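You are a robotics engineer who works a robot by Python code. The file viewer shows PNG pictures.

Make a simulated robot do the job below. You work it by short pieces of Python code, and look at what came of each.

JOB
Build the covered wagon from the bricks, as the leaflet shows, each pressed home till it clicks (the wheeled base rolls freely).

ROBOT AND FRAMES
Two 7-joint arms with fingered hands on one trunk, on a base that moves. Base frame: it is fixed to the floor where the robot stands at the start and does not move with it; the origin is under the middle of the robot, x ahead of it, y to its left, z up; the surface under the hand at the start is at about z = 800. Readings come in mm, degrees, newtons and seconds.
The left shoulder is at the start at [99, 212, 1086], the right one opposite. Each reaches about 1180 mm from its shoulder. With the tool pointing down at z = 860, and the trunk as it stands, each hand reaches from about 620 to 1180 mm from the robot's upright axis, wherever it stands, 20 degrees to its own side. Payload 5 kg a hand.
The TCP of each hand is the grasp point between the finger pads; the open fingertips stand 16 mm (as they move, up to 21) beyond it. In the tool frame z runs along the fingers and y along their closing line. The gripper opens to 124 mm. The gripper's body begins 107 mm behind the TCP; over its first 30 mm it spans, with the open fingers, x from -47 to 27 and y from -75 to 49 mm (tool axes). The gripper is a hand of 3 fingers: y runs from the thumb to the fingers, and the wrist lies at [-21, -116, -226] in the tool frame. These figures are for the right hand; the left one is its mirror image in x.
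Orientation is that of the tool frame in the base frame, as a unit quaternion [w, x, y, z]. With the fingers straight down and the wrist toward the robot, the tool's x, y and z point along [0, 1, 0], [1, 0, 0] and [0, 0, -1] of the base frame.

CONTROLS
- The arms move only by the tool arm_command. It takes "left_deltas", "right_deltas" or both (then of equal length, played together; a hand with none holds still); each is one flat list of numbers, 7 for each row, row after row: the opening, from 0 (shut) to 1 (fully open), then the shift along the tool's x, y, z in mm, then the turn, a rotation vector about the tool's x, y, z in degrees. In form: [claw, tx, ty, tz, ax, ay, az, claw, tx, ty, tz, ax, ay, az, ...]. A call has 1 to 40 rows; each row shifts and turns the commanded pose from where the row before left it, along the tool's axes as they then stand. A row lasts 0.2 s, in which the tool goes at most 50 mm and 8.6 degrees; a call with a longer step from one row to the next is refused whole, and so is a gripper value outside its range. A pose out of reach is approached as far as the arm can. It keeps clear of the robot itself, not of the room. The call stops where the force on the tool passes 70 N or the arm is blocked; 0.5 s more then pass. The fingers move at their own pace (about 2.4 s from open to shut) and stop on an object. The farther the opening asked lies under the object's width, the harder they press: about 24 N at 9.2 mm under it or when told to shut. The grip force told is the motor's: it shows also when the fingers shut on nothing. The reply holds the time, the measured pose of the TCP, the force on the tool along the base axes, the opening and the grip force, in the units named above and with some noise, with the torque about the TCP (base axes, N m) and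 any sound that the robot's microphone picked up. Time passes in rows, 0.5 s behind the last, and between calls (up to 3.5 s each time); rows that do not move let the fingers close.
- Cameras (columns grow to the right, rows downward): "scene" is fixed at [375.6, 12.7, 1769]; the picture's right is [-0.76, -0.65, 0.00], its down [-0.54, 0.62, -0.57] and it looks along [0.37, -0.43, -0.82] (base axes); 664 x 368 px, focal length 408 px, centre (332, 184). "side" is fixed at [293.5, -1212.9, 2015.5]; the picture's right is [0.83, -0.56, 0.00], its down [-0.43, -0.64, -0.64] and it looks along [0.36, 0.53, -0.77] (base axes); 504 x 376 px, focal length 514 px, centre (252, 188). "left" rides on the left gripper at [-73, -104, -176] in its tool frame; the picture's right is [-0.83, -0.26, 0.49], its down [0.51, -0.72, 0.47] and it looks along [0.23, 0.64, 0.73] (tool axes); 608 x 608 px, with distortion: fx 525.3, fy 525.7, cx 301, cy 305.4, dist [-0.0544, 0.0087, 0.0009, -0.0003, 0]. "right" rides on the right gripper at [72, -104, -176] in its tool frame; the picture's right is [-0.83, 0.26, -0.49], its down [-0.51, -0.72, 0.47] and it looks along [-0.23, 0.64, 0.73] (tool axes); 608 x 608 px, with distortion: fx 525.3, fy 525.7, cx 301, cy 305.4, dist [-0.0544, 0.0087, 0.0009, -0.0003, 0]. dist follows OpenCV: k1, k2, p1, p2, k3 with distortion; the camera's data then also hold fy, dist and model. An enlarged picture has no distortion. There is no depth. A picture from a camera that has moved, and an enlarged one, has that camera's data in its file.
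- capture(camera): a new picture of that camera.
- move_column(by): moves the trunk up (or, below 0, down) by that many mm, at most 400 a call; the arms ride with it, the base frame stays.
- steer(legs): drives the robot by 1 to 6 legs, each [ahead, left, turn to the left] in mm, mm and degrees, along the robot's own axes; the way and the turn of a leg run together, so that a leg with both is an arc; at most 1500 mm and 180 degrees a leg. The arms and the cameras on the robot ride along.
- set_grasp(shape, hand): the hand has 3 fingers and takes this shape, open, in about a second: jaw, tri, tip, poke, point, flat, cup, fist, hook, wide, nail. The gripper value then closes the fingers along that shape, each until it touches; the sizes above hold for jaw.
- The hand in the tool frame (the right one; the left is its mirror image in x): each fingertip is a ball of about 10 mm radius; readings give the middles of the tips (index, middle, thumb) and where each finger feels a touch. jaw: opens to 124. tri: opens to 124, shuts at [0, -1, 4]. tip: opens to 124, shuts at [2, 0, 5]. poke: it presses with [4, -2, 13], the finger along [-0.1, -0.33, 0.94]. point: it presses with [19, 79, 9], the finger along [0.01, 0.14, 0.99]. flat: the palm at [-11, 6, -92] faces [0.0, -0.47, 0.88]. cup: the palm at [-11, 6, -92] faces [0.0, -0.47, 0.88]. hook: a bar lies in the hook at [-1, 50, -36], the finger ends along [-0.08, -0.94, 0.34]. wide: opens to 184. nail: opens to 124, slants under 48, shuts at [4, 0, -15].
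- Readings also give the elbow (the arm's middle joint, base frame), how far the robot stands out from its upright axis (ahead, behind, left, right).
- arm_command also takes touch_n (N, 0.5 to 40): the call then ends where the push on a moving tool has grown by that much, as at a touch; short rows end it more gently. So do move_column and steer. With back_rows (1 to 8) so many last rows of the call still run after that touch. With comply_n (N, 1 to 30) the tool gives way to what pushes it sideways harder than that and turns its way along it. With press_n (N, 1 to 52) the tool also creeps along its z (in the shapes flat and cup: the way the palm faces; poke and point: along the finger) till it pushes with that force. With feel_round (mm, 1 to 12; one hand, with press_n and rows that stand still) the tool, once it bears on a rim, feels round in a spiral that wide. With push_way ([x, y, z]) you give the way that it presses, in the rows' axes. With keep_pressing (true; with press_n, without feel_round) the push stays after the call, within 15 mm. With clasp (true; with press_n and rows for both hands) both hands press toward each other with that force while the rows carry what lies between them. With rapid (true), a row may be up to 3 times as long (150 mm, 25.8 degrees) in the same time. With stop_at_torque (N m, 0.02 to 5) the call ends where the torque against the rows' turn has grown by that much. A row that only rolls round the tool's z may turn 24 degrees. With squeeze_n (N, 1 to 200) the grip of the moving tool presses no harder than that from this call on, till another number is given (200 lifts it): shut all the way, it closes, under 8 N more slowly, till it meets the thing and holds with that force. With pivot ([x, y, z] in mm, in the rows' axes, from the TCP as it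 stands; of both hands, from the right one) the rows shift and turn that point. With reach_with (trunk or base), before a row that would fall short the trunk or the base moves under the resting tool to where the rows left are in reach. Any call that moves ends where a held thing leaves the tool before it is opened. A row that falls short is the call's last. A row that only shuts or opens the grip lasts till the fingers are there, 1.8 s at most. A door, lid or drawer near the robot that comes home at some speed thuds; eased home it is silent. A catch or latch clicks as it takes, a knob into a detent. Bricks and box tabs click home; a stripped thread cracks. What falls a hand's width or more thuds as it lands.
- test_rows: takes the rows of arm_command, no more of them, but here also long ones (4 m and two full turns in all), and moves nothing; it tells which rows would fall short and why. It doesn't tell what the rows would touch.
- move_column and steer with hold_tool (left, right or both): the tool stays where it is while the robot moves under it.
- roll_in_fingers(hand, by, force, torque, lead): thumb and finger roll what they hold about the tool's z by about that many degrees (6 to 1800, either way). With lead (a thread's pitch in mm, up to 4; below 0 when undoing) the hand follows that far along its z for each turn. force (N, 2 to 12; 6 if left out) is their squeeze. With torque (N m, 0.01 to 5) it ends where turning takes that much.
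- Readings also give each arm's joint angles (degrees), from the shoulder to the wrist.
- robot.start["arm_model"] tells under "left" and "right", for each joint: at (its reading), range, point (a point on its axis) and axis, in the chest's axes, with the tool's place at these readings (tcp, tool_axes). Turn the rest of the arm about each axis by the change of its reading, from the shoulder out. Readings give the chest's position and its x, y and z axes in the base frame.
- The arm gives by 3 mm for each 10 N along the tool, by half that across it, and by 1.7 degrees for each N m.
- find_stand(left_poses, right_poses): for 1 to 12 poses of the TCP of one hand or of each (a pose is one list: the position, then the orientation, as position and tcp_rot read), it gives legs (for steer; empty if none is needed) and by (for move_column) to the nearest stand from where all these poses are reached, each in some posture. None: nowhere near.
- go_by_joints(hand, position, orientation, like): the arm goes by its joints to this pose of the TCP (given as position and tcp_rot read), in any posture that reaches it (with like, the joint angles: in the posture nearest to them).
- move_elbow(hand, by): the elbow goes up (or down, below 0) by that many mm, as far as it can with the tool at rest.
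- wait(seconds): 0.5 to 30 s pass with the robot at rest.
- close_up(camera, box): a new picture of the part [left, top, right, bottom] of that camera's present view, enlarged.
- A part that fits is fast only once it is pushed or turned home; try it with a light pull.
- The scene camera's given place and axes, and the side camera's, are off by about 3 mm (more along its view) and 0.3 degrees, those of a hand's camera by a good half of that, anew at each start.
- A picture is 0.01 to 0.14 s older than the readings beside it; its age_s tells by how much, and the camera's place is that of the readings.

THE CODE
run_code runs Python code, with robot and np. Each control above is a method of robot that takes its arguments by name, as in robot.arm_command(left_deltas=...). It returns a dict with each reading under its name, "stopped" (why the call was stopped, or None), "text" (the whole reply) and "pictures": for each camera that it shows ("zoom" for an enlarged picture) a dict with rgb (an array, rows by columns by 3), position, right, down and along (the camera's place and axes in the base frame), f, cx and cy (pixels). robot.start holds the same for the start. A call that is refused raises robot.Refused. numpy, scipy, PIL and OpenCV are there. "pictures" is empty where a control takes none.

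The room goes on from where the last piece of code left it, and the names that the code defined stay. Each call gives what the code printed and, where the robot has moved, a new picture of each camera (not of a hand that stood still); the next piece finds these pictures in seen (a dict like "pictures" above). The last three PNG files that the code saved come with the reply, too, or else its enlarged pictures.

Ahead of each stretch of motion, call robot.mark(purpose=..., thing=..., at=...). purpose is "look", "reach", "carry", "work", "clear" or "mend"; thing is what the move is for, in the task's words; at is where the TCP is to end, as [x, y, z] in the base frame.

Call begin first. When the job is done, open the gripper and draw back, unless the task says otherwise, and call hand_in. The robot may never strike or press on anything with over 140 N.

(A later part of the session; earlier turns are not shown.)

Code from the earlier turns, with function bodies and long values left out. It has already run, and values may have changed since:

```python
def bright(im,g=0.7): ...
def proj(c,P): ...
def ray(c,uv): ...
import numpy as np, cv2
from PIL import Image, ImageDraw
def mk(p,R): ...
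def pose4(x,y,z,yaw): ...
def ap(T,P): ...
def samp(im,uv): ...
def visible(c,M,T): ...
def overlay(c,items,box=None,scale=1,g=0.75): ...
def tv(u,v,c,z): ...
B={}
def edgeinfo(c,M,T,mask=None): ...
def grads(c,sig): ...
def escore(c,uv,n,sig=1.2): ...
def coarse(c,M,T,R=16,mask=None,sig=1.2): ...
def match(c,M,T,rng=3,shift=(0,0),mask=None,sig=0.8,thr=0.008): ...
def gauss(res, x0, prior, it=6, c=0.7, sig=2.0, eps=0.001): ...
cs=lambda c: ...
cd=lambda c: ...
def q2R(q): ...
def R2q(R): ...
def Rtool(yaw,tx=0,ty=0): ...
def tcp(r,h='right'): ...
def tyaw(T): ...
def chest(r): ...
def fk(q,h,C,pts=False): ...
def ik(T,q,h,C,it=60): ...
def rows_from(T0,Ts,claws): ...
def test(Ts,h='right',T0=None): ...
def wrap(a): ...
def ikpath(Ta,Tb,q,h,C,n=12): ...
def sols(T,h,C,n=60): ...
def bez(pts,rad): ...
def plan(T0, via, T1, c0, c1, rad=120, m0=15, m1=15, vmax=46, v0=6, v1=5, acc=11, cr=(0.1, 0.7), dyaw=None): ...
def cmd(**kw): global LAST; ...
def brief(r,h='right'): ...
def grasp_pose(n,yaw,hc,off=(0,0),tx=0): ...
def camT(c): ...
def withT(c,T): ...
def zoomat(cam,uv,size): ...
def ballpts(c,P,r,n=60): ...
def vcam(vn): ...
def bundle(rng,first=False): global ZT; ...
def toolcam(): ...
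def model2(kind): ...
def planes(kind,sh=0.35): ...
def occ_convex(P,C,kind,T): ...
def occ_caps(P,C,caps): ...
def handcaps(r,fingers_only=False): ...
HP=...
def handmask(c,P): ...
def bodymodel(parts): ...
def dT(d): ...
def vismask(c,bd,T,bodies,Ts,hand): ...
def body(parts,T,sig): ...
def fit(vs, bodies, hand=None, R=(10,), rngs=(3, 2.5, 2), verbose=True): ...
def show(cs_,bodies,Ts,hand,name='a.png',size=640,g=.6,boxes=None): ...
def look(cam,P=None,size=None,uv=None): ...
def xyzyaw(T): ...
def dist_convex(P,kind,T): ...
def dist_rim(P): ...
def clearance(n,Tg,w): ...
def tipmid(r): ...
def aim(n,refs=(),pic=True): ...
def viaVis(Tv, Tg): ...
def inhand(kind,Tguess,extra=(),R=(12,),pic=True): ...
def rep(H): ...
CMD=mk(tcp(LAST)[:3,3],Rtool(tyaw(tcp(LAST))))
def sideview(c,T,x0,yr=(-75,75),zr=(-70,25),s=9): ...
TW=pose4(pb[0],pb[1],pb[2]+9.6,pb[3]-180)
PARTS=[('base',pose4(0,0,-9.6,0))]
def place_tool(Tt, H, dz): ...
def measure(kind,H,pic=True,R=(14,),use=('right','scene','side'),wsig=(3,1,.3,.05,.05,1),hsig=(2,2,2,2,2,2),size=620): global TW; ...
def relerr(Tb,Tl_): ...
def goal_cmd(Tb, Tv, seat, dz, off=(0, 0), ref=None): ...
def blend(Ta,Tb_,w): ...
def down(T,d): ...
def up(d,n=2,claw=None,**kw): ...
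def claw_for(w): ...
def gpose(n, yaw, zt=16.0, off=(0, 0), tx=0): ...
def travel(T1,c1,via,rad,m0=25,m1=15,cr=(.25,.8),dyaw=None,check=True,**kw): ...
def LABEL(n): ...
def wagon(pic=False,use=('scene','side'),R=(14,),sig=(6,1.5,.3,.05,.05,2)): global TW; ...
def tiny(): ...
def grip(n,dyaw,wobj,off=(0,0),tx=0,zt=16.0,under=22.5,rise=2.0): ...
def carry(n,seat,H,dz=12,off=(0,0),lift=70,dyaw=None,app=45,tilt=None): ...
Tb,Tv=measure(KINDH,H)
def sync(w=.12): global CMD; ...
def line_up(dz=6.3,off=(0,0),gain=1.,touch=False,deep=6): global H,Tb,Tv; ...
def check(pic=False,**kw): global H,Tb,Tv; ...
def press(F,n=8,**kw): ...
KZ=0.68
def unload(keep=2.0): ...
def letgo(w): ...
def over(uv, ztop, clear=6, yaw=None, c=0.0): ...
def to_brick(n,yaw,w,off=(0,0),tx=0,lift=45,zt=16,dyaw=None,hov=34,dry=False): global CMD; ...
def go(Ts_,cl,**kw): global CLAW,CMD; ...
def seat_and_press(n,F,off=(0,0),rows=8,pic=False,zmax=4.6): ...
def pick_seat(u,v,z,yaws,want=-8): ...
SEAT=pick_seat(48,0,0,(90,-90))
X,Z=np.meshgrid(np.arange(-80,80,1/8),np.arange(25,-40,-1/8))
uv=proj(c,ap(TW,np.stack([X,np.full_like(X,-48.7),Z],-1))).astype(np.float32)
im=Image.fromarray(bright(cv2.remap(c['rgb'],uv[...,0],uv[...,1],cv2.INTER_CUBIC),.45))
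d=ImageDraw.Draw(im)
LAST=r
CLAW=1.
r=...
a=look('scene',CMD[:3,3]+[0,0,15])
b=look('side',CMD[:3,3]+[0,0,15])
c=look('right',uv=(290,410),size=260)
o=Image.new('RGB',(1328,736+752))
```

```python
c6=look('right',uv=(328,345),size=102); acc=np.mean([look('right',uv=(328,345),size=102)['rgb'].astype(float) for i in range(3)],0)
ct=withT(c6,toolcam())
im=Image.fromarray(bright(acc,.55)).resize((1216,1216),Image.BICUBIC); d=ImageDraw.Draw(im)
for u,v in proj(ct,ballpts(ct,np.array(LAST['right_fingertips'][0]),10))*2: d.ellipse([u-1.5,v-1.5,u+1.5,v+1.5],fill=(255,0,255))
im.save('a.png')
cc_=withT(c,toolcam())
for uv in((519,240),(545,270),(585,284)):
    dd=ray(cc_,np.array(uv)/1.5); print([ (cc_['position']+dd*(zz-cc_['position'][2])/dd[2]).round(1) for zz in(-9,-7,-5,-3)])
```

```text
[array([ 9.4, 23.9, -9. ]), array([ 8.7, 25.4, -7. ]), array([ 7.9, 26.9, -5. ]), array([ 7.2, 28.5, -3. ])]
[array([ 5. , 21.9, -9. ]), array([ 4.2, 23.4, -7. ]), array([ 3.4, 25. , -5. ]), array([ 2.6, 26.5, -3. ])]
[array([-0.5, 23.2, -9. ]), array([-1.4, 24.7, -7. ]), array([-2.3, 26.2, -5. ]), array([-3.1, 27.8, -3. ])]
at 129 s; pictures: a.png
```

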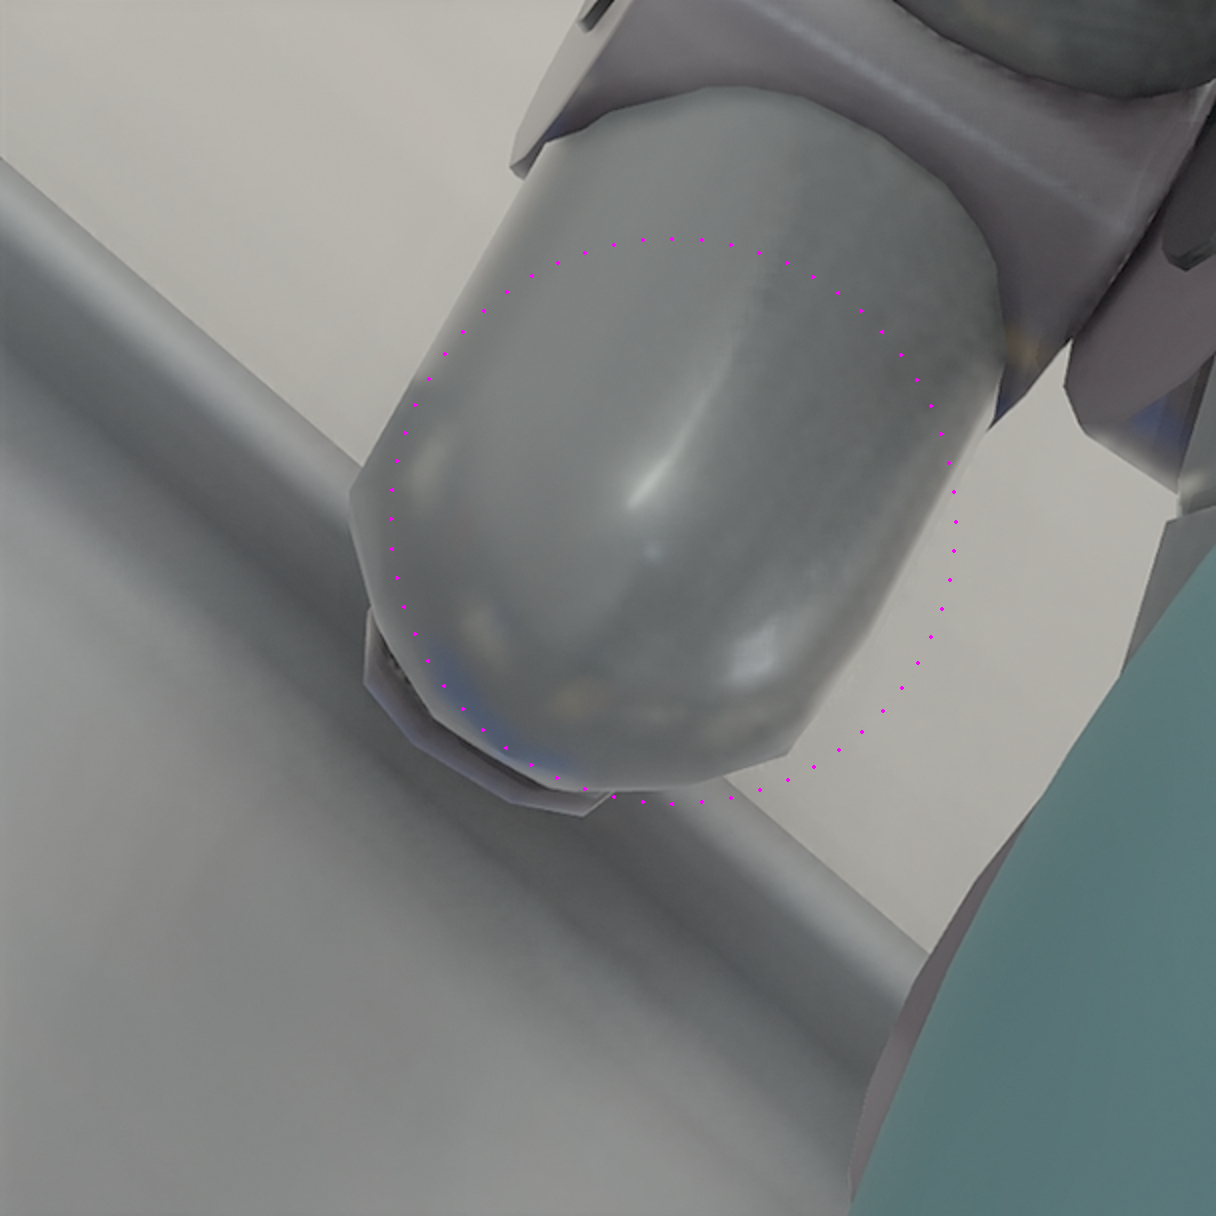

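```python
HP_TIP=HP.copy()
HP_NAIL=np.array([(443,283),(405,308),(365,358),(340,415),(331,483),(316,510),(322,560),(380,594),(425,582),(545,440),(640,600),(640,200),(470,148),(423,158),(398,200),(402,250)],np.float32)
_hc=handcaps
def handcaps(r,fingers_only=False):
    if r['right_shape']!='nail' or r['right_fingertips'][0][2]>-8: return _hc(r,fingers_only)
    T=tcp(r); ti,tm,tt=[np.array(v,float) for v in r['right_fingertips']]; A=lambda p:ap(T,p)
    i1=ti+[0,20,-10]; i2=np.array([4,.55*ti[1]+38,-52]); t1=tt+[0,-24,-12]; t2=np.array([0,.35*tt[1]-40,-78])
    c=[(A(ti),A(i1),11.5),(A(i1),A(i2),14),(A(tt),A(t1),12),(A(t1),A(t1),16),(A(t1),A(t2),13)]
    return c if fingers_only else c+_hc(r)[5:]
HP=HP_NAIL
wagon()
n='blueB'; sync(); Tv=aim(n,pic=False)
MID=np.array([3.2,-.5,-15.3])
Tg=viaVis(Tv,grasp_pose(n,B[n][1][3]+90,6.35+10+9))
Ts_,cl=plan(CMD,[],Tg,CLAW,claw_for(23),v1=3,acc=4,cr=(0,.3))
r=go(Ts_+[Tg],cl+[cl[-1]]); brief(r)
sync(); Tv=aim(n,pic=True)
```

```text
fit: scene/0 59% of 2113 | side/0 91% of 2053
  wagon [ 625.73 -774.41  831.73  -98.53] moved [-0.85 -3.77  0.   -0.08]
  fit: right/0 94% of 352 | right/1 82% of 157 | right/2 89% of 216
  brick moved [ 0.05 -0.03  0.   -0.07] tool vis-cmd [-0.6   0.55  0.36] 0.12
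t 130.7 p [ 867.  -382.4  814.9] yaw -73.8 tilt [-0.1  0.1] F [-0.3, 0.8, -0.6] w 22.5 gf 0.1 tips [5.1, 21.0, -14.1] [3.4, -23.5, -16.0] q [127, 46, -96, 87, 57, -100, 113] el [454, -533, 1086] stopped: None
  fit: right/0 89% of 309 | right/1 82% of 39 | right/2 85% of 231
  brick moved [-0.04 -0.03  0.    0.  ] tool vis-cmd [-0.67 -0.39  0.04] 0.33
at 131 s; pictures: scene, right, side, a.png
```

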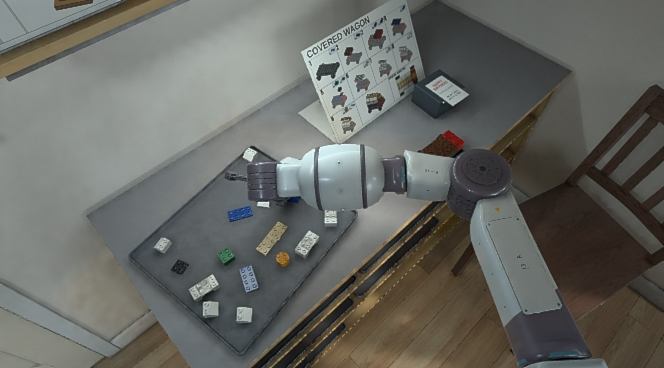

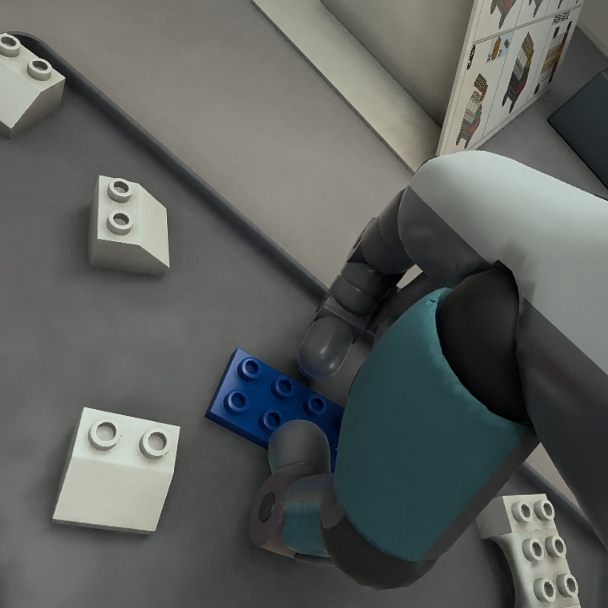

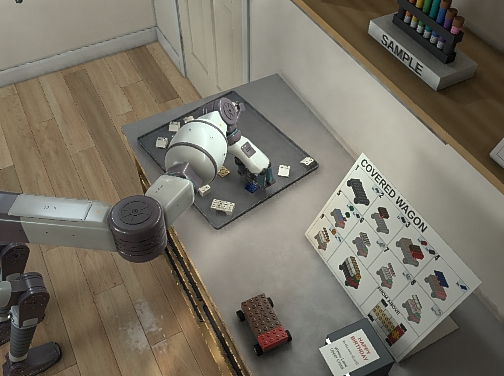

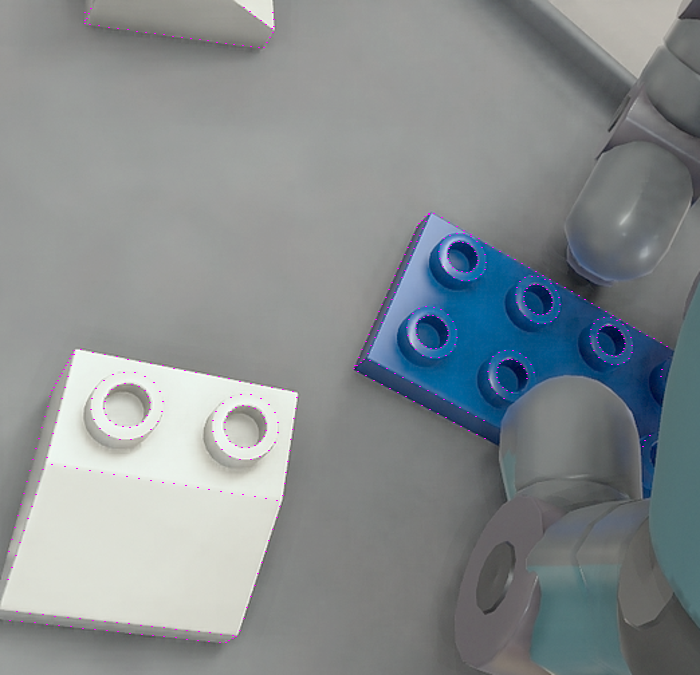

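```python
MID=np.array([4.2,-1.1,-15.0])
Tg=viaVis(Tv,grasp_pose(n,B[n][1][3]+90,6.35+10+4))
r=go([blend(CMD,Tg,.6),Tg]+[down(Tg,d) for d in np.arange(1.3,9.2,1.3)],[CLAW]*9,touch_n=2); brief(r)
sync(0); Tv=aim(n,pic=True); print('plate in tool',(np.linalg.inv(Tv)@pose4(*B[n][1]))[:3,3].round(2))
```

```text
t 132.7 p [ 865.6 -383.7  806.5] yaw -74.1 tilt [-0.1 -0. ] F [0.3, 0.1, 0.5] w 23.5 gf 0.1 tips [5.3, 21.4, -14.4] [2.8, -21.6, -16.5] q [126, 46, -96, 87, 56, -99, 114] el [458, -534, 1080] stopped: stopped in row 8 (right hand): the force on the tool changed by as much as was asked; the commanded pose now lies on the row's line, as far along as the tool got
    {'stopped in row 8 (right hand)': "the force on the tool changed by as much as was asked; the commanded pose now lies on the row's line, as far along as the tool got"}
  fit: right/0 89% of 297 | right/1 77% of 18 | right/2 85% of 231
  brick moved [-0.25  0.16  0.    0.09] tool vis-cmd [-0.26  0.   -0.63] 0.06
plate in tool [ 3.94 -0.95  0.89]
at 133 s; pictures: scene, right, side, a.png
```

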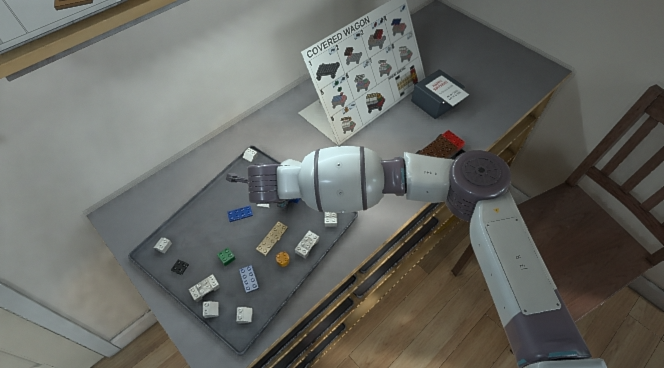

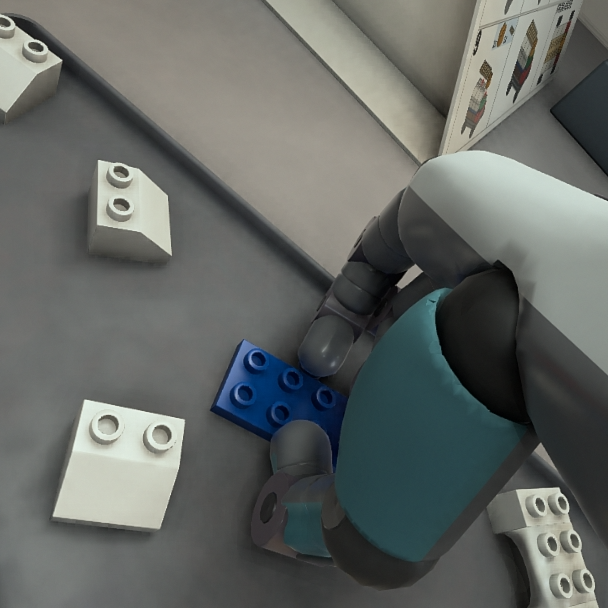

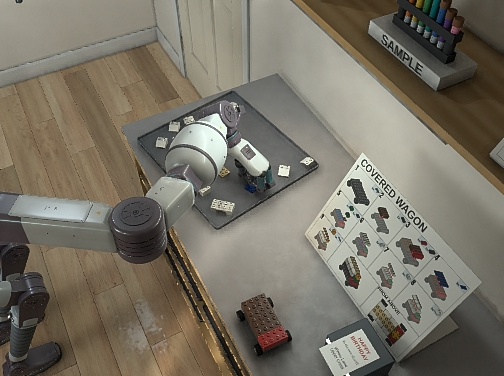

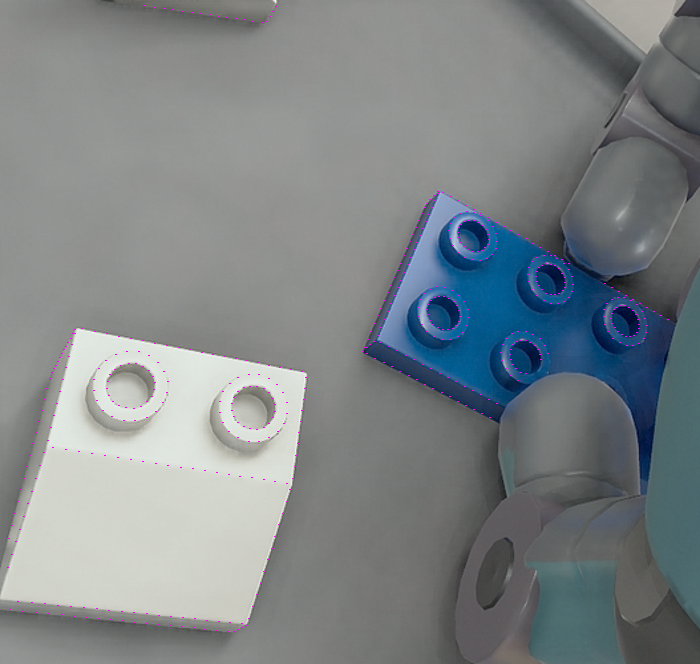

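```python
r=go([CMD]*3,[0]*3,squeeze_n=5,press_n=2); brief(r)
H,Ts,Tv=inhand('p24',pose4(*B[n][1]),pic=True); rep(H)
```

```text
t 134.6 p [ 865.7 -383.8  806.8] yaw -74.1 tilt [-0.2  0.1] F [0.9, -0.3, 3.1] w 16.7 gf 5.1 tips [5.3, 17.5, -15.2] [2.8, -20.5, -15.9] q [126, 46, -96, 87, 56, -99, 114] el [458, -534, 1080] stopped: None
    {'right_mean force': [0.7, -0.2, 2.55], 'right_touch': [[10.4, 11.5, -5.0], None, [7.6, -13.0, -6.2]]}
  fit: right/0 88% of 280
  in hand: bottom centre [ 3.21 -1.16  0.73] up [0.37 0.92] x-axis heading 178.17
at 135 s; pictures: scene, right, side, a.png
```

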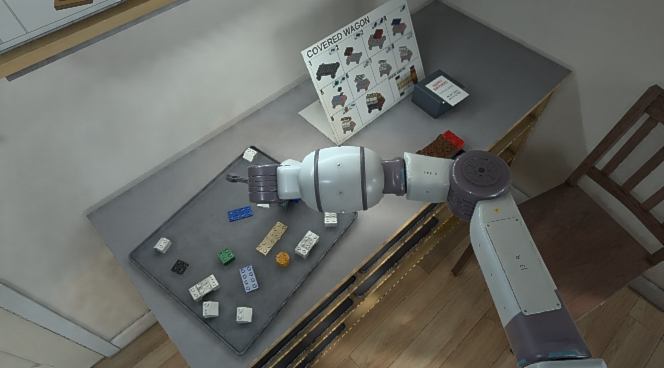

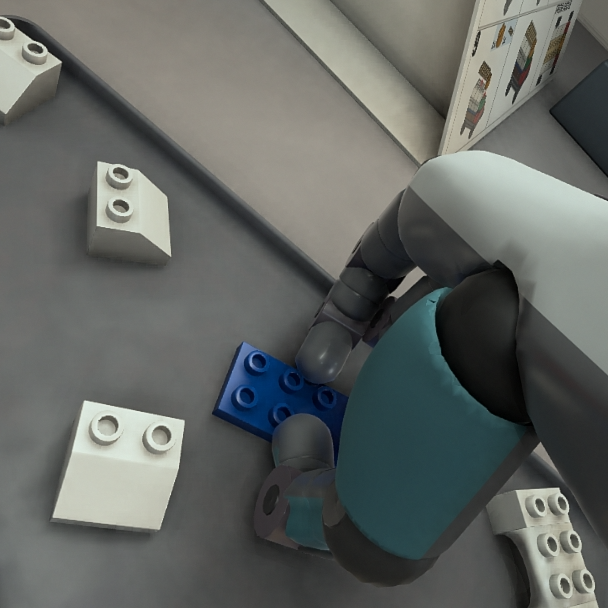

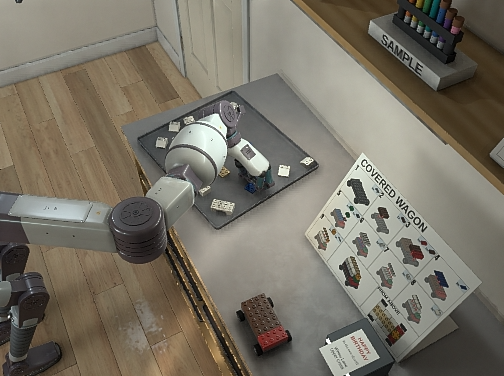

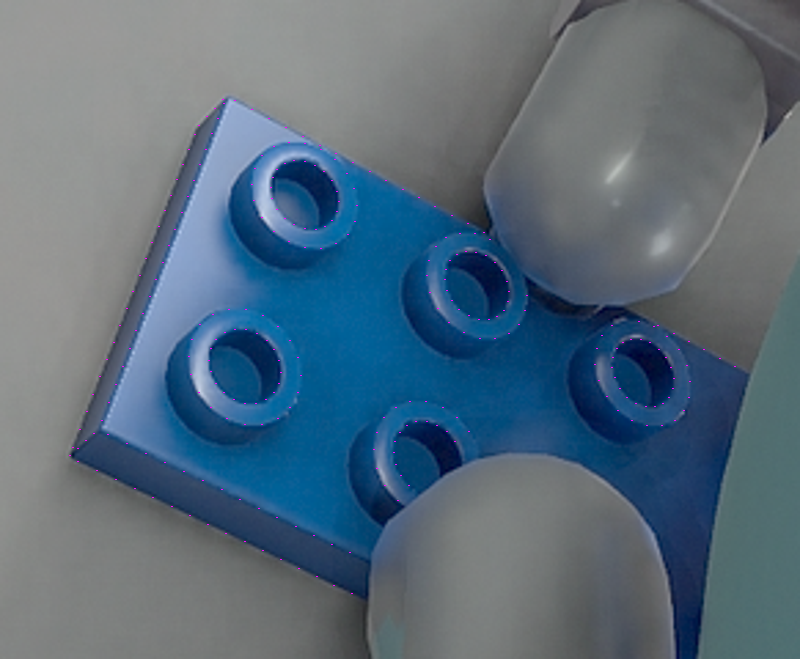

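```python
robot.mark(purpose='carry',thing='blue plate',at=[623,-790,852])
sync(0); r=go([down(CMD,-d) for d in(3,7,11)],[0]*3); brief(r)
H,Ts,Tv=inhand('p24',tcp(LAST)@H,pic=True); rep(H)
```

```text
t 135.5 p [ 865.8 -384.2  815.5] yaw -74.1 tilt [-0.1 -0. ] F [0.4, -0.8, 0.0] w 15.8 gf 2.5 tips [5.2, 17.6, -13.8] [1.7, -20.1, -15.8] q [126, 46, -95, 87, 56, -100, 113] el [454, -536, 1081] stopped: None
    {'right_touch': [[8.8, 12.1, -5.0], None, [8.2, -13.5, -6.5]]}
  fit: right/0 85% of 276
  in hand: bottom centre [ 3.02 -1.15  1.22] up [0.48 3.37] x-axis heading 178.13
at 136 s; pictures: scene, right, side, a.png
```

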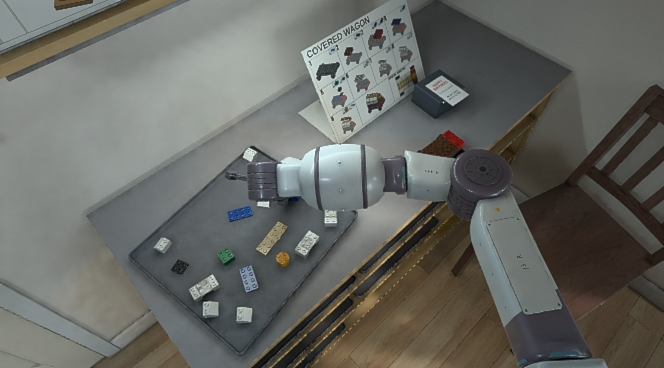

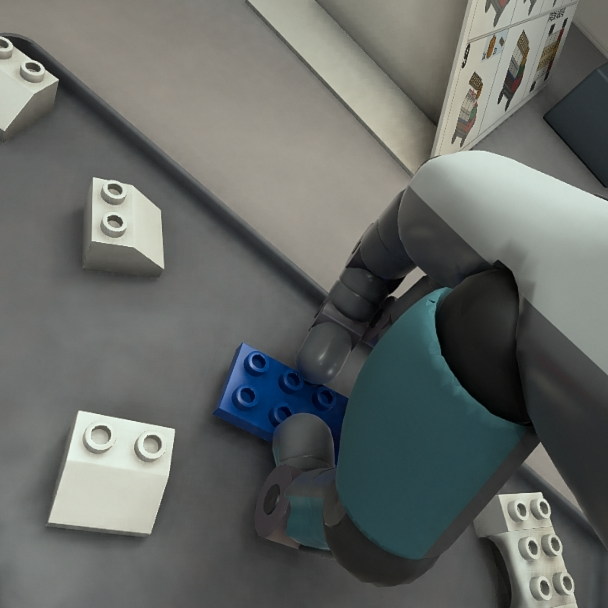

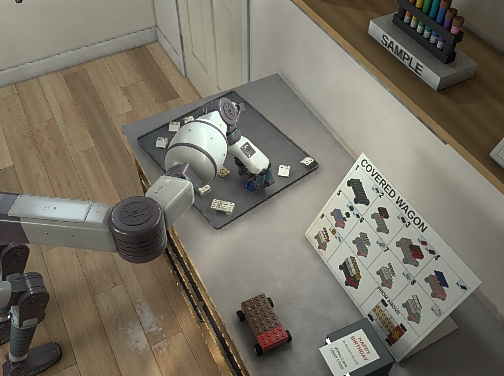

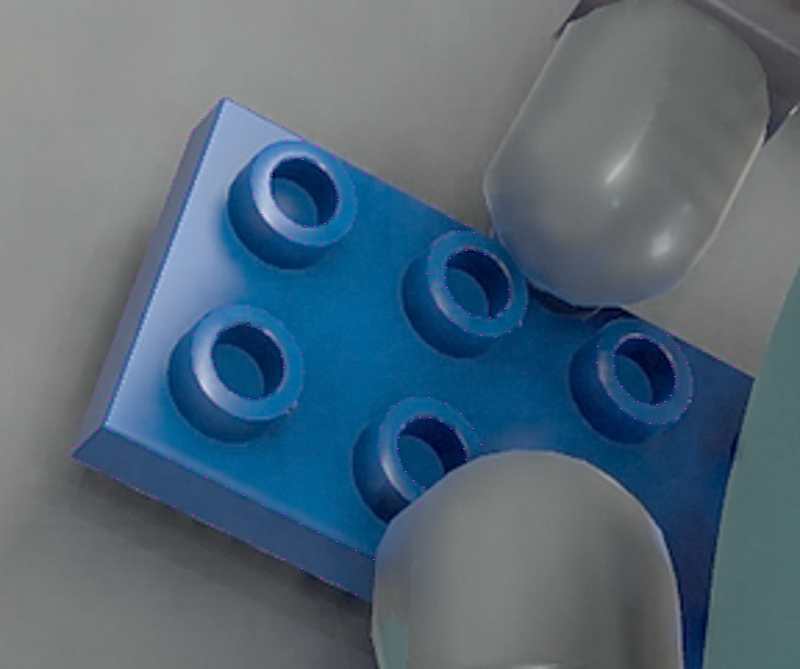

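```python
H0=H.copy()
r=go([down(CMD,-1)]*2,[0]*2,squeeze_n=8); brief(r)
H,Ts,Tv=inhand('p24',tcp(LAST)@H,pic=False); rep(H)
```

```text
t 136.2 p [ 866.1 -383.6  817.8] yaw -74.1 tilt [-0.1 -0. ] F [-0.5, 0.9, 0.4] w 16.2 gf 4.1 tips [5.2, 17.6, -13.8] [1.7, -20.1, -15.8] q [126, 46, -95, 87, 56, -100, 113] el [454, -536, 1081] stopped: None
    {'right_touch': [[8.6, 11.9, -4.5], None, [7.9, -13.3, -6.0]]}
  fit: right/0 86% of 283
  in hand: bottom centre [ 3.06 -1.2   1.06] up [0.48 3.13] x-axis heading 178.04
at 136 s; pictures: scene, side, 518_zoom.png
```

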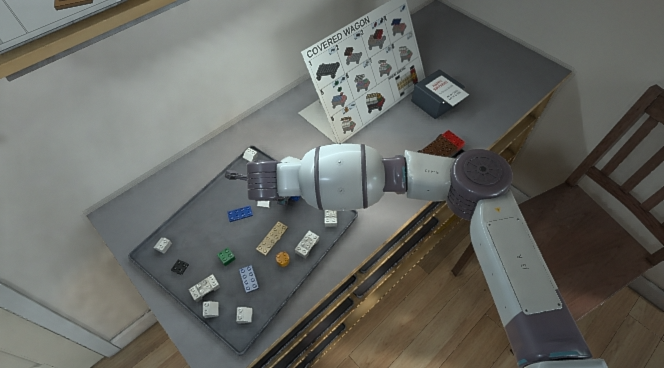

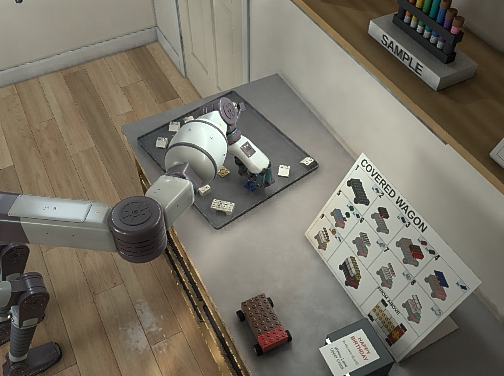

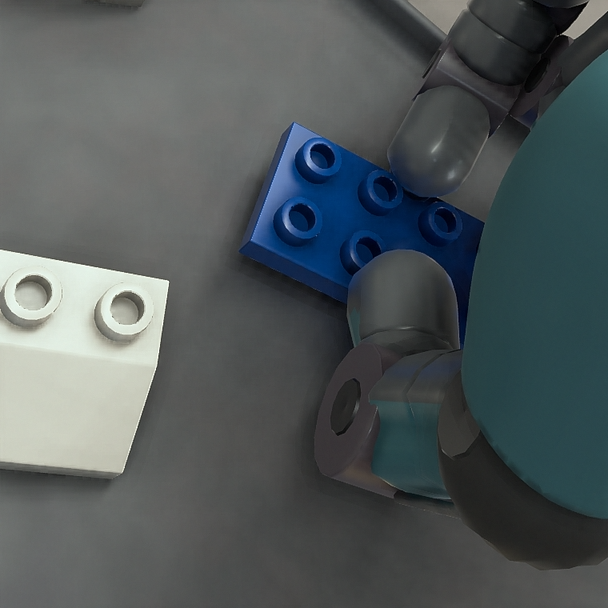

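```python
SEAT=pick_seat(16,0,19.2,(90,-90),want=-98); KINDH='p24'
r=carry(n,SEAT,H,13,(0,0),tilt=True)
if r: check(True)
```

```text
way error [-1.6  1.7  0.3]
t 139.9 p [ 618.5 -789.1  865.3] yaw -100.7 tilt [-3.1  0.2] F [-0.1, -0.5, 0.1] w 15.6 gf 3.8 tips [5.2, 17.6, -13.8] [2.1, -19.7, -16.0] q [129, 85, -93, 93, 52, -101, 105] el [179, -686, 1086] stopped: None
    {'right_touch': [[7.4, 12.2, -4.6], None, [8.7, -13.2, -5.6]]}
  fit: right/0 94% of 273 | right/1 90% of 1045 | scene/0 84% of 235 | scene/1 81% of 1274 | side/0 89% of 104 | side/1 79% of 857
  wagon [ 625.91 -774.5   831.68  -98.5 ] tool vis-read [-0.35  0.2  -0.59] vis-cmd [-1.98  1.89 -0.32]
  brick from its seat (u,v,z) [-1.43 -2.11 12.38] turn about u,v,z [ 0.24 -1.72 -0.2 ]
  in hand: bottom centre [ 3.4  -1.03  1.41] up [-0.06  1.52] x-axis heading 178.08
at 140 s; pictures: scene, right, side, a.png
```

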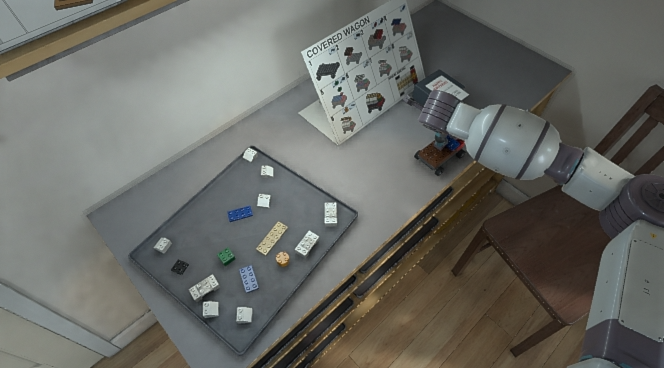

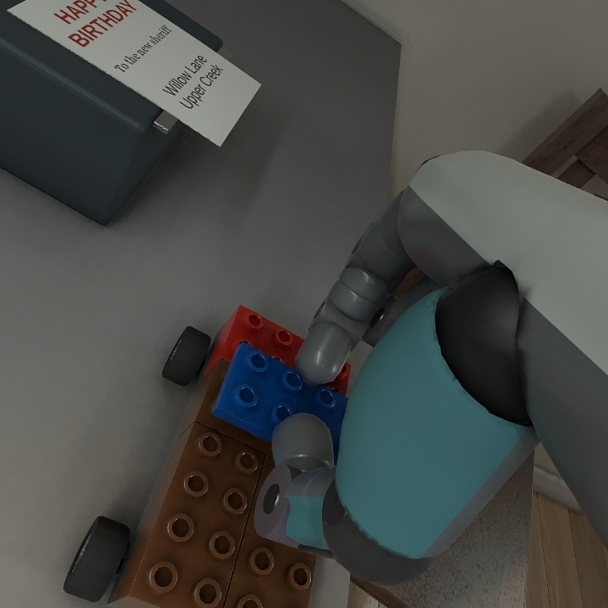

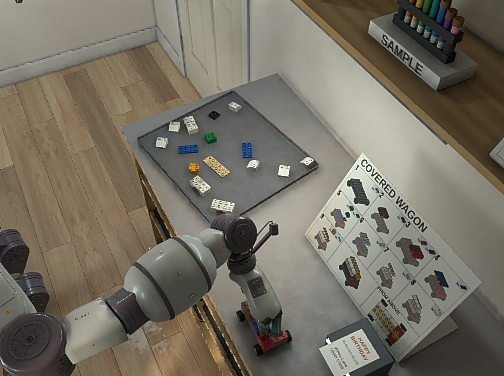

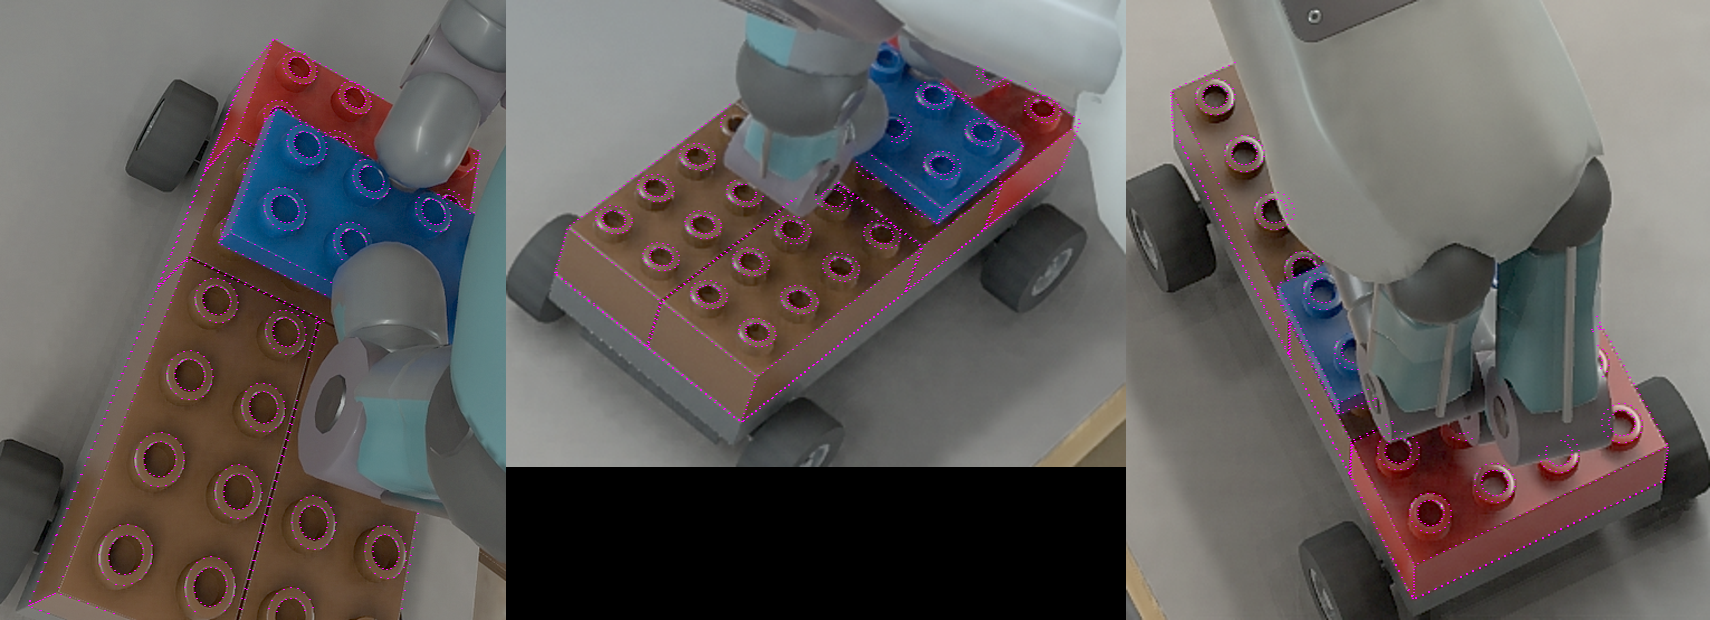

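```python
robot.mark(purpose='work',thing='blue plate',at=[620,-790,852])
line_up(6.5,(0,0),.9,touch=True); d,rv=check(True)
```

```text
t 142.1 p [ 620.5 -790.8  857.5] yaw -100.1 tilt [-1.9  0.3] F [0.4, 0.4, 0.7] w 16.0 gf 5.4 tips [5.2, 17.6, -13.8] [2.1, -19.7, -16.0] q [128, 85, -93, 92, 52, -100, 104] el [177, -684, 1088] stopped: stopped in row 8 (right hand): the force on the tool changed by as much as was asked; the commanded pose now lies on the row's line, as far along as the tool got
    {'right_touch': [[6.8, 12.5, -4.7], None, [6.9, -13.0, -6.7]], 'stopped in row 8 (right hand)': "the force on the tool changed by as much as was asked; the commanded pose now lies on the row's line, as far along as the tool got"}
  fit: right/0 95% of 270 | right/1 92% of 972 | scene/0 86% of 235 | scene/1 80% of 1246 | side/0 86% of 104 | side/1 81% of 809
  wagon [ 625.96 -774.2   831.76  -98.52] tool vis-read [-0.37 -0.28 -0.69] vis-cmd [-0.25 -0.2   6.4 ]
  brick from its seat (u,v,z) [0.94 0.16 4.39] turn about u,v,z [ 0.04 -1.24  0.84]
  in hand: bottom centre [ 3.41 -0.78  1.44] up [0.16 0.75] x-axis heading 177.49
at 142 s; pictures: scene, right, side, a.png
```

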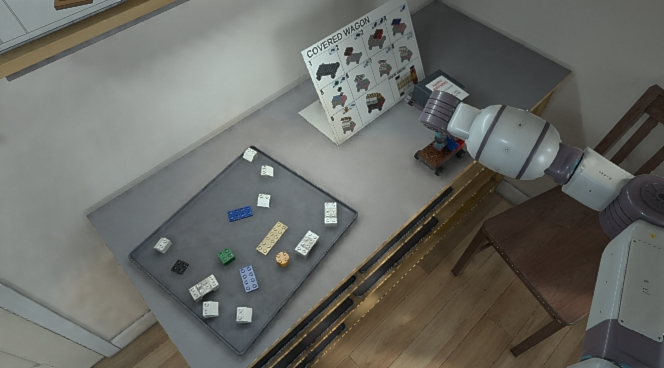

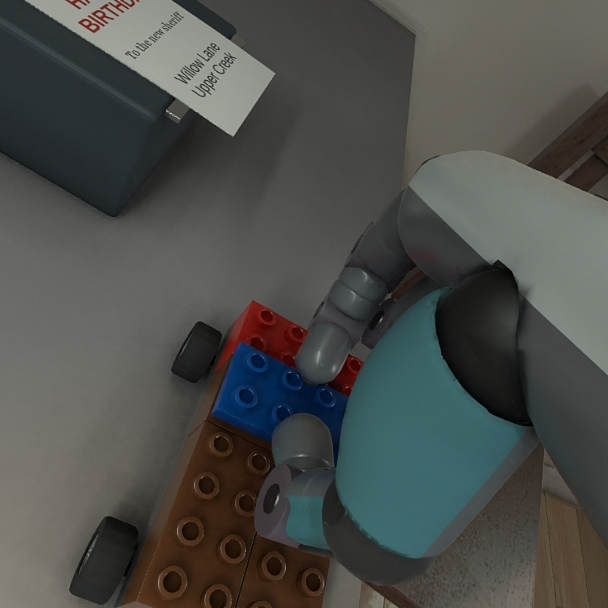

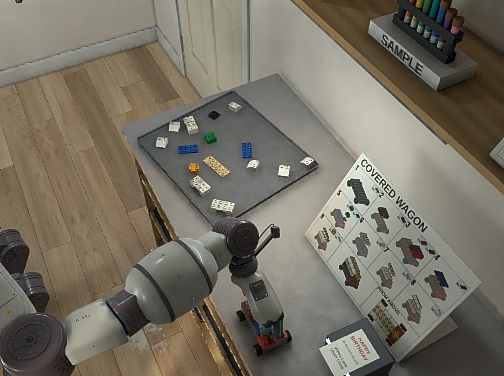

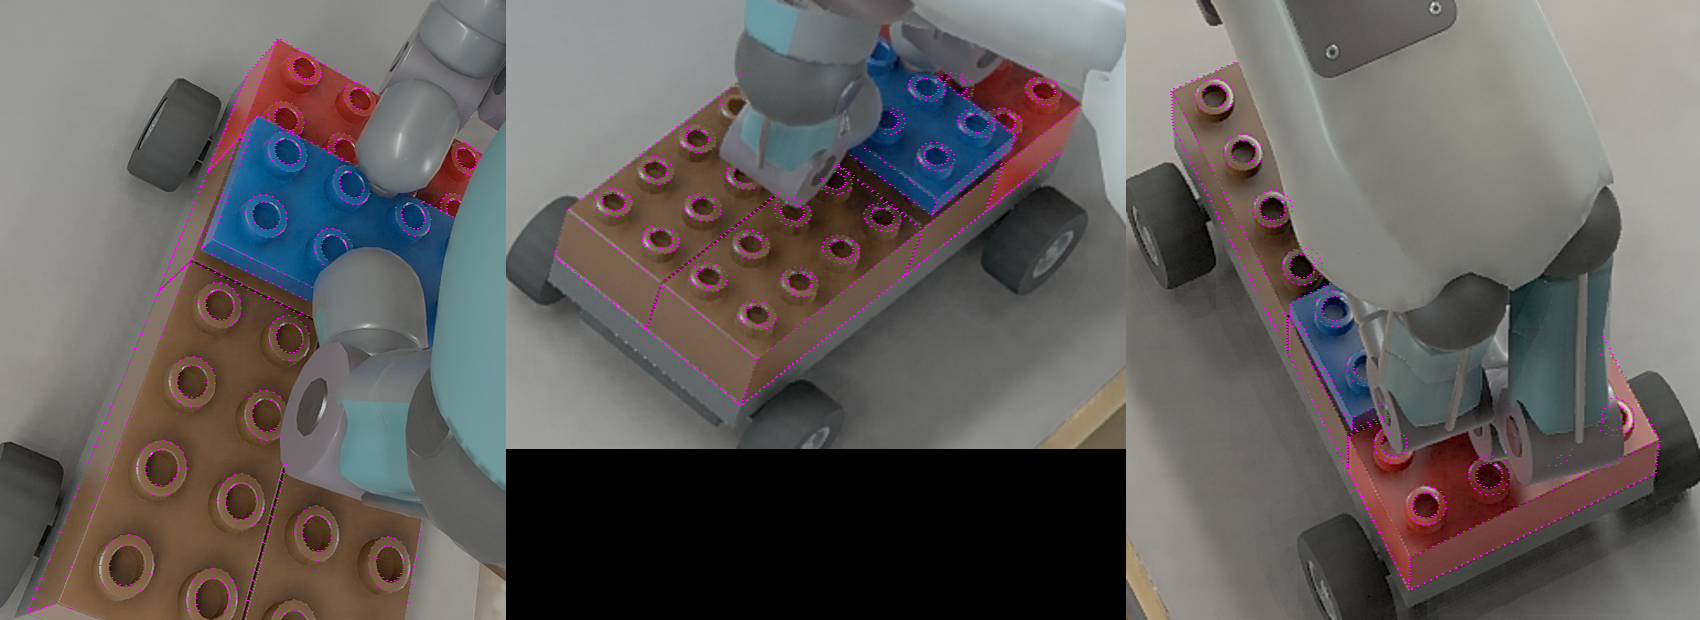

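```python
line_up(5.3,(0,0),.8,touch=True,deep=4.5); d,rv=check()
```

```text
t 144.0 p [ 620.9 -790.4  857. ] yaw -101.1 tilt [-0.6  0.1] F [0.0, 0.4, 1.5] w 16.5 gf 5.5 tips [5.3, 17.0, -15.4] [1.6, -20.7, -15.9] q [128, 85, -92, 91, 54, -100, 105] el [180, -684, 1085] stopped: stopped in row 7 (right hand): the force on the tool changed by as much as was asked; the commanded pose now lies on the row's line, as far along as the tool got
    {'right_touch': [[6.5, 11.5, -5.2], None, [6.8, -13.1, -6.3]], 'stopped in row 7 (right hand)': "the force on the tool changed by as much as was asked; the commanded pose now lies on the row's line, as far along as the tool got"}
  fit: right/0 93% of 275 | right/1 91% of 937 | scene/0 83% of 245 | scene/1 80% of 1250 | side/0 86% of 104 | side/1 82% of 792
  wagon [ 626.1  -773.25  831.76  -98.5 ] tool vis-read [-0.48 -0.3  -0.64] vis-cmd [-0.06 -0.88  5.46]
  brick from its seat (u,v,z) [1.43 0.32 4.08] turn about u,v,z [-0.06  0.01  0.49]
  in hand: bottom centre [ 3.33 -0.85  1.31] up [0.14 0.57] x-axis heading 176.84
at 144 s; pictures: scene, side, none.png
```

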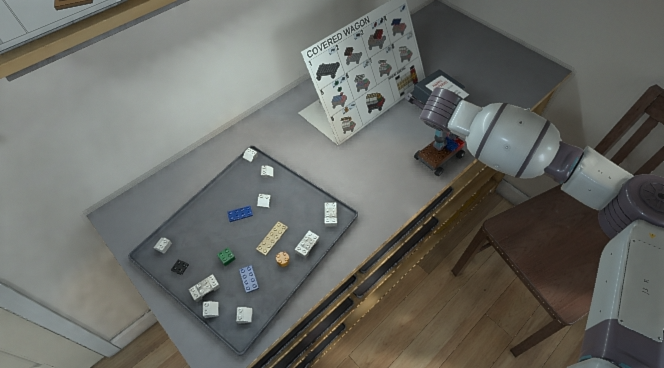

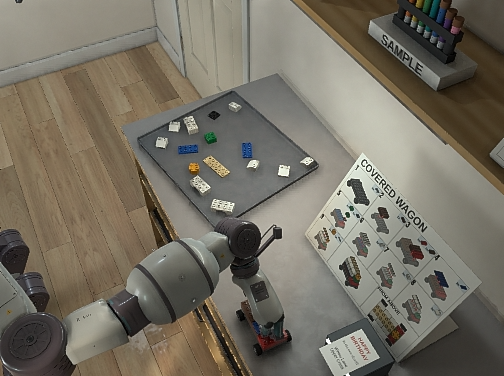

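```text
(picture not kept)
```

```python
def realign(dz=6.2,off=(0,0),gain=.8):
    sync(0); dp=max(0,LAST['right_contact_force'][2])*KZ
    Tn=goal_cmd(Tb,Tv,SEAT,dz,off); Tn=mk(Tn[:3,3],blend(CMD,Tn,gain)[:3,:3]); Tn=down(Tn,-dp)
    T1=mk([*CMD[:2,3],Tn[2,3]+.3],CMD[:3,:3]); r=go([T1,T1,Tn,Tn],[CLAW]*4); brief(r); return r
def lower(d=(0,0,0),gain=.7,off=(0,0),tn=4,deep=7.5):
    # small last correction, then straight down to the touch
    sync(0); E=np.linalg.inv(TW)@Tb; dz=E[2,3]-SEAT[2,3]
    Tn=blend(CMD,goal_cmd(Tb,Tv,SEAT,dz,off),gain)
    Ts_=[down(Tn,x) for x in np.arange(0,dz+deep-4,1.5)]
    r=go(Ts_,[CLAW]*len(Ts_),touch_n=tn); brief(r); return r
realign(); d,rv=check()
```

```text
t 145.0 p [ 621.5 -788.8  859.4] yaw -101.1 tilt [-0.6  0.1] F [0.3, -0.5, -0.9] w 15.3 gf 3.6 tips [4.2, 18.5, -13.6] [1.6, -20.7, -15.9] q [128, 85, -92, 91, 54, -100, 105] el [180, -684, 1088] stopped: None
    {'right_touch': [[5.5, 11.5, -5.4], None, [7.9, -12.6, -5.4]]}
  fit: right/0 96% of 275 | right/1 94% of 975 | scene/0 75% of 241 | scene/1 79% of 1265 | side/0 84% of 114 | side/1 80% of 807
  wagon [ 626.01 -773.17  831.78  -98.51] tool vis-read [-1.15 -0.39 -0.99] vis-cmd [-0.44 -0.28 -1.72]
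  brick from its seat (u,v,z) [-0.04 -0.11  5.92] turn about u,v,z [0.25 0.6  0.22]
  in hand: bottom centre [ 3.08 -0.87  1.51] up [-0.05  1.17] x-axis heading 177.14
at 145 s; pictures: scene, side, none.png
```

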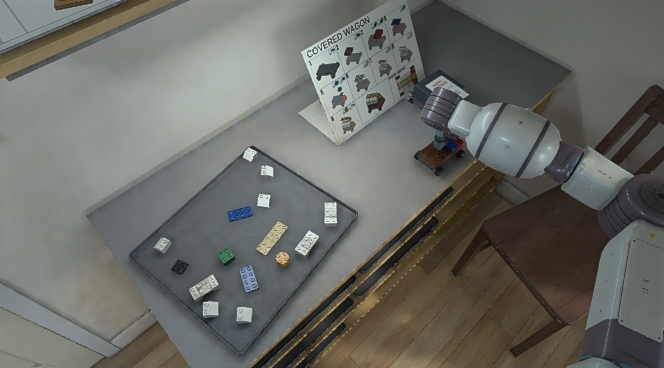

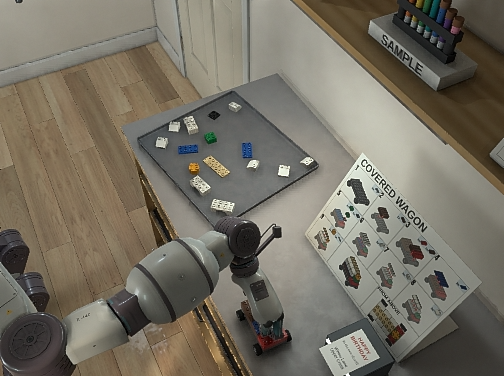

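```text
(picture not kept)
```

```python
lower(gain=.3); d,rv=check()
```

```text
t 146.6 p [ 620.8 -790.4  855.9] yaw -101.1 tilt [-0.6  0.1] F [0.2, 0.1, 0.8] w 16.5 gf 5.4 tips [4.8, 18.3, -15.3] [3.1, -20.8, -15.7] q [127, 85, -92, 91, 54, -100, 105] el [180, -686, 1084] stopped: stopped in row 5 (right hand): the force on the tool changed by as much as was asked; the commanded pose now lies on the row's line, as far along as the tool got
    {'right_touch': [[7.1, 10.8, -5.2], None, [8.2, -12.9, -5.2]], 'stopped in row 5 (right hand)': "the force on the tool changed by as much as was asked; the commanded pose now lies on the row's line, as far along as the tool got"}
  fit: right/0 93% of 281 | right/1 94% of 967 | scene/0 82% of 250 | scene/1 79% of 1267 | side/0 82% of 111 | side/1 83% of 770
  wagon [ 625.99 -772.66  831.74  -98.59] tool vis-read [-0.81  1.63 -0.49] vis-cmd [-1.54  0.04  5.  ]
  brick from its seat (u,v,z) [0.02 0.01 3.37] turn about u,v,z [ 0.12 -0.3  -0.05]
  in hand: bottom centre [ 3.51 -0.97  1.1 ] up [0.   0.31] x-axis heading 177.49
at 147 s; pictures: scene, side, none.png
```

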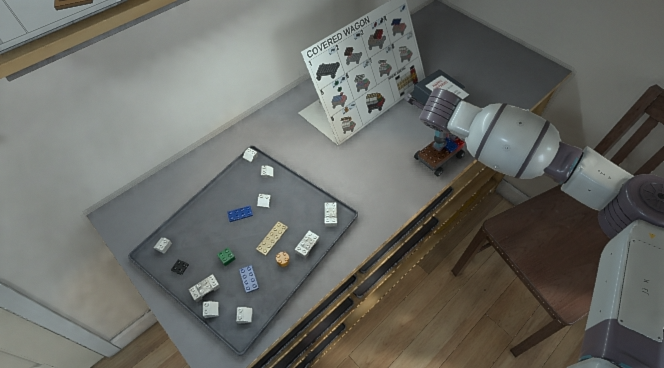

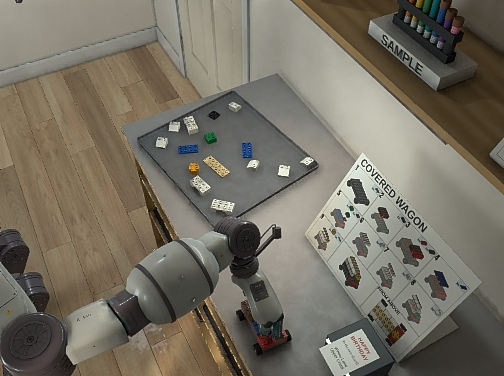

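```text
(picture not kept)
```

```python
r=press(34,8); d,rv=check(True)
```

```text
t 148.7 p [ 621.8 -787.1  849.3] yaw -101.7 tilt [-1.3  0.9] F [0.0, -0.1, 32.8] w 21.1 gf 8.1 tips [5.1, 18.1, -15.9] [2.7, -19.7, -17.4] q [126, 84, -92, 91, 53, -99, 107] el [181, -686, 1086] stopped: None
    {'right_mean force': [-0.24, -0.23, 22.75], 'right_touch': [[9.1, 13.0, -5.9], None, [3.3, -13.7, -7.5]], 'heard': 'click'}
  fit: right/0 88% of 261 | right/1 92% of 905 | scene/0 84% of 238 | scene/1 79% of 1198 | side/0 82% of 95 | side/1 78% of 752
  wagon [ 626.44 -771.    831.67  -98.56] tool vis-read [-1.11  0.24  0.06] vis-cmd [-0.11  3.54 -6.54]
  brick from its seat (u,v,z) [ 0.06 -0.01 -0.  ] turn about u,v,z [ 0.06 -0.47 -0.08]
  in hand: bottom centre [ 3.31 -0.63 -1.47] up [0.84 0.85] x-axis heading 176.88
at 149 s; pictures: scene, right, left, side, a.png
```

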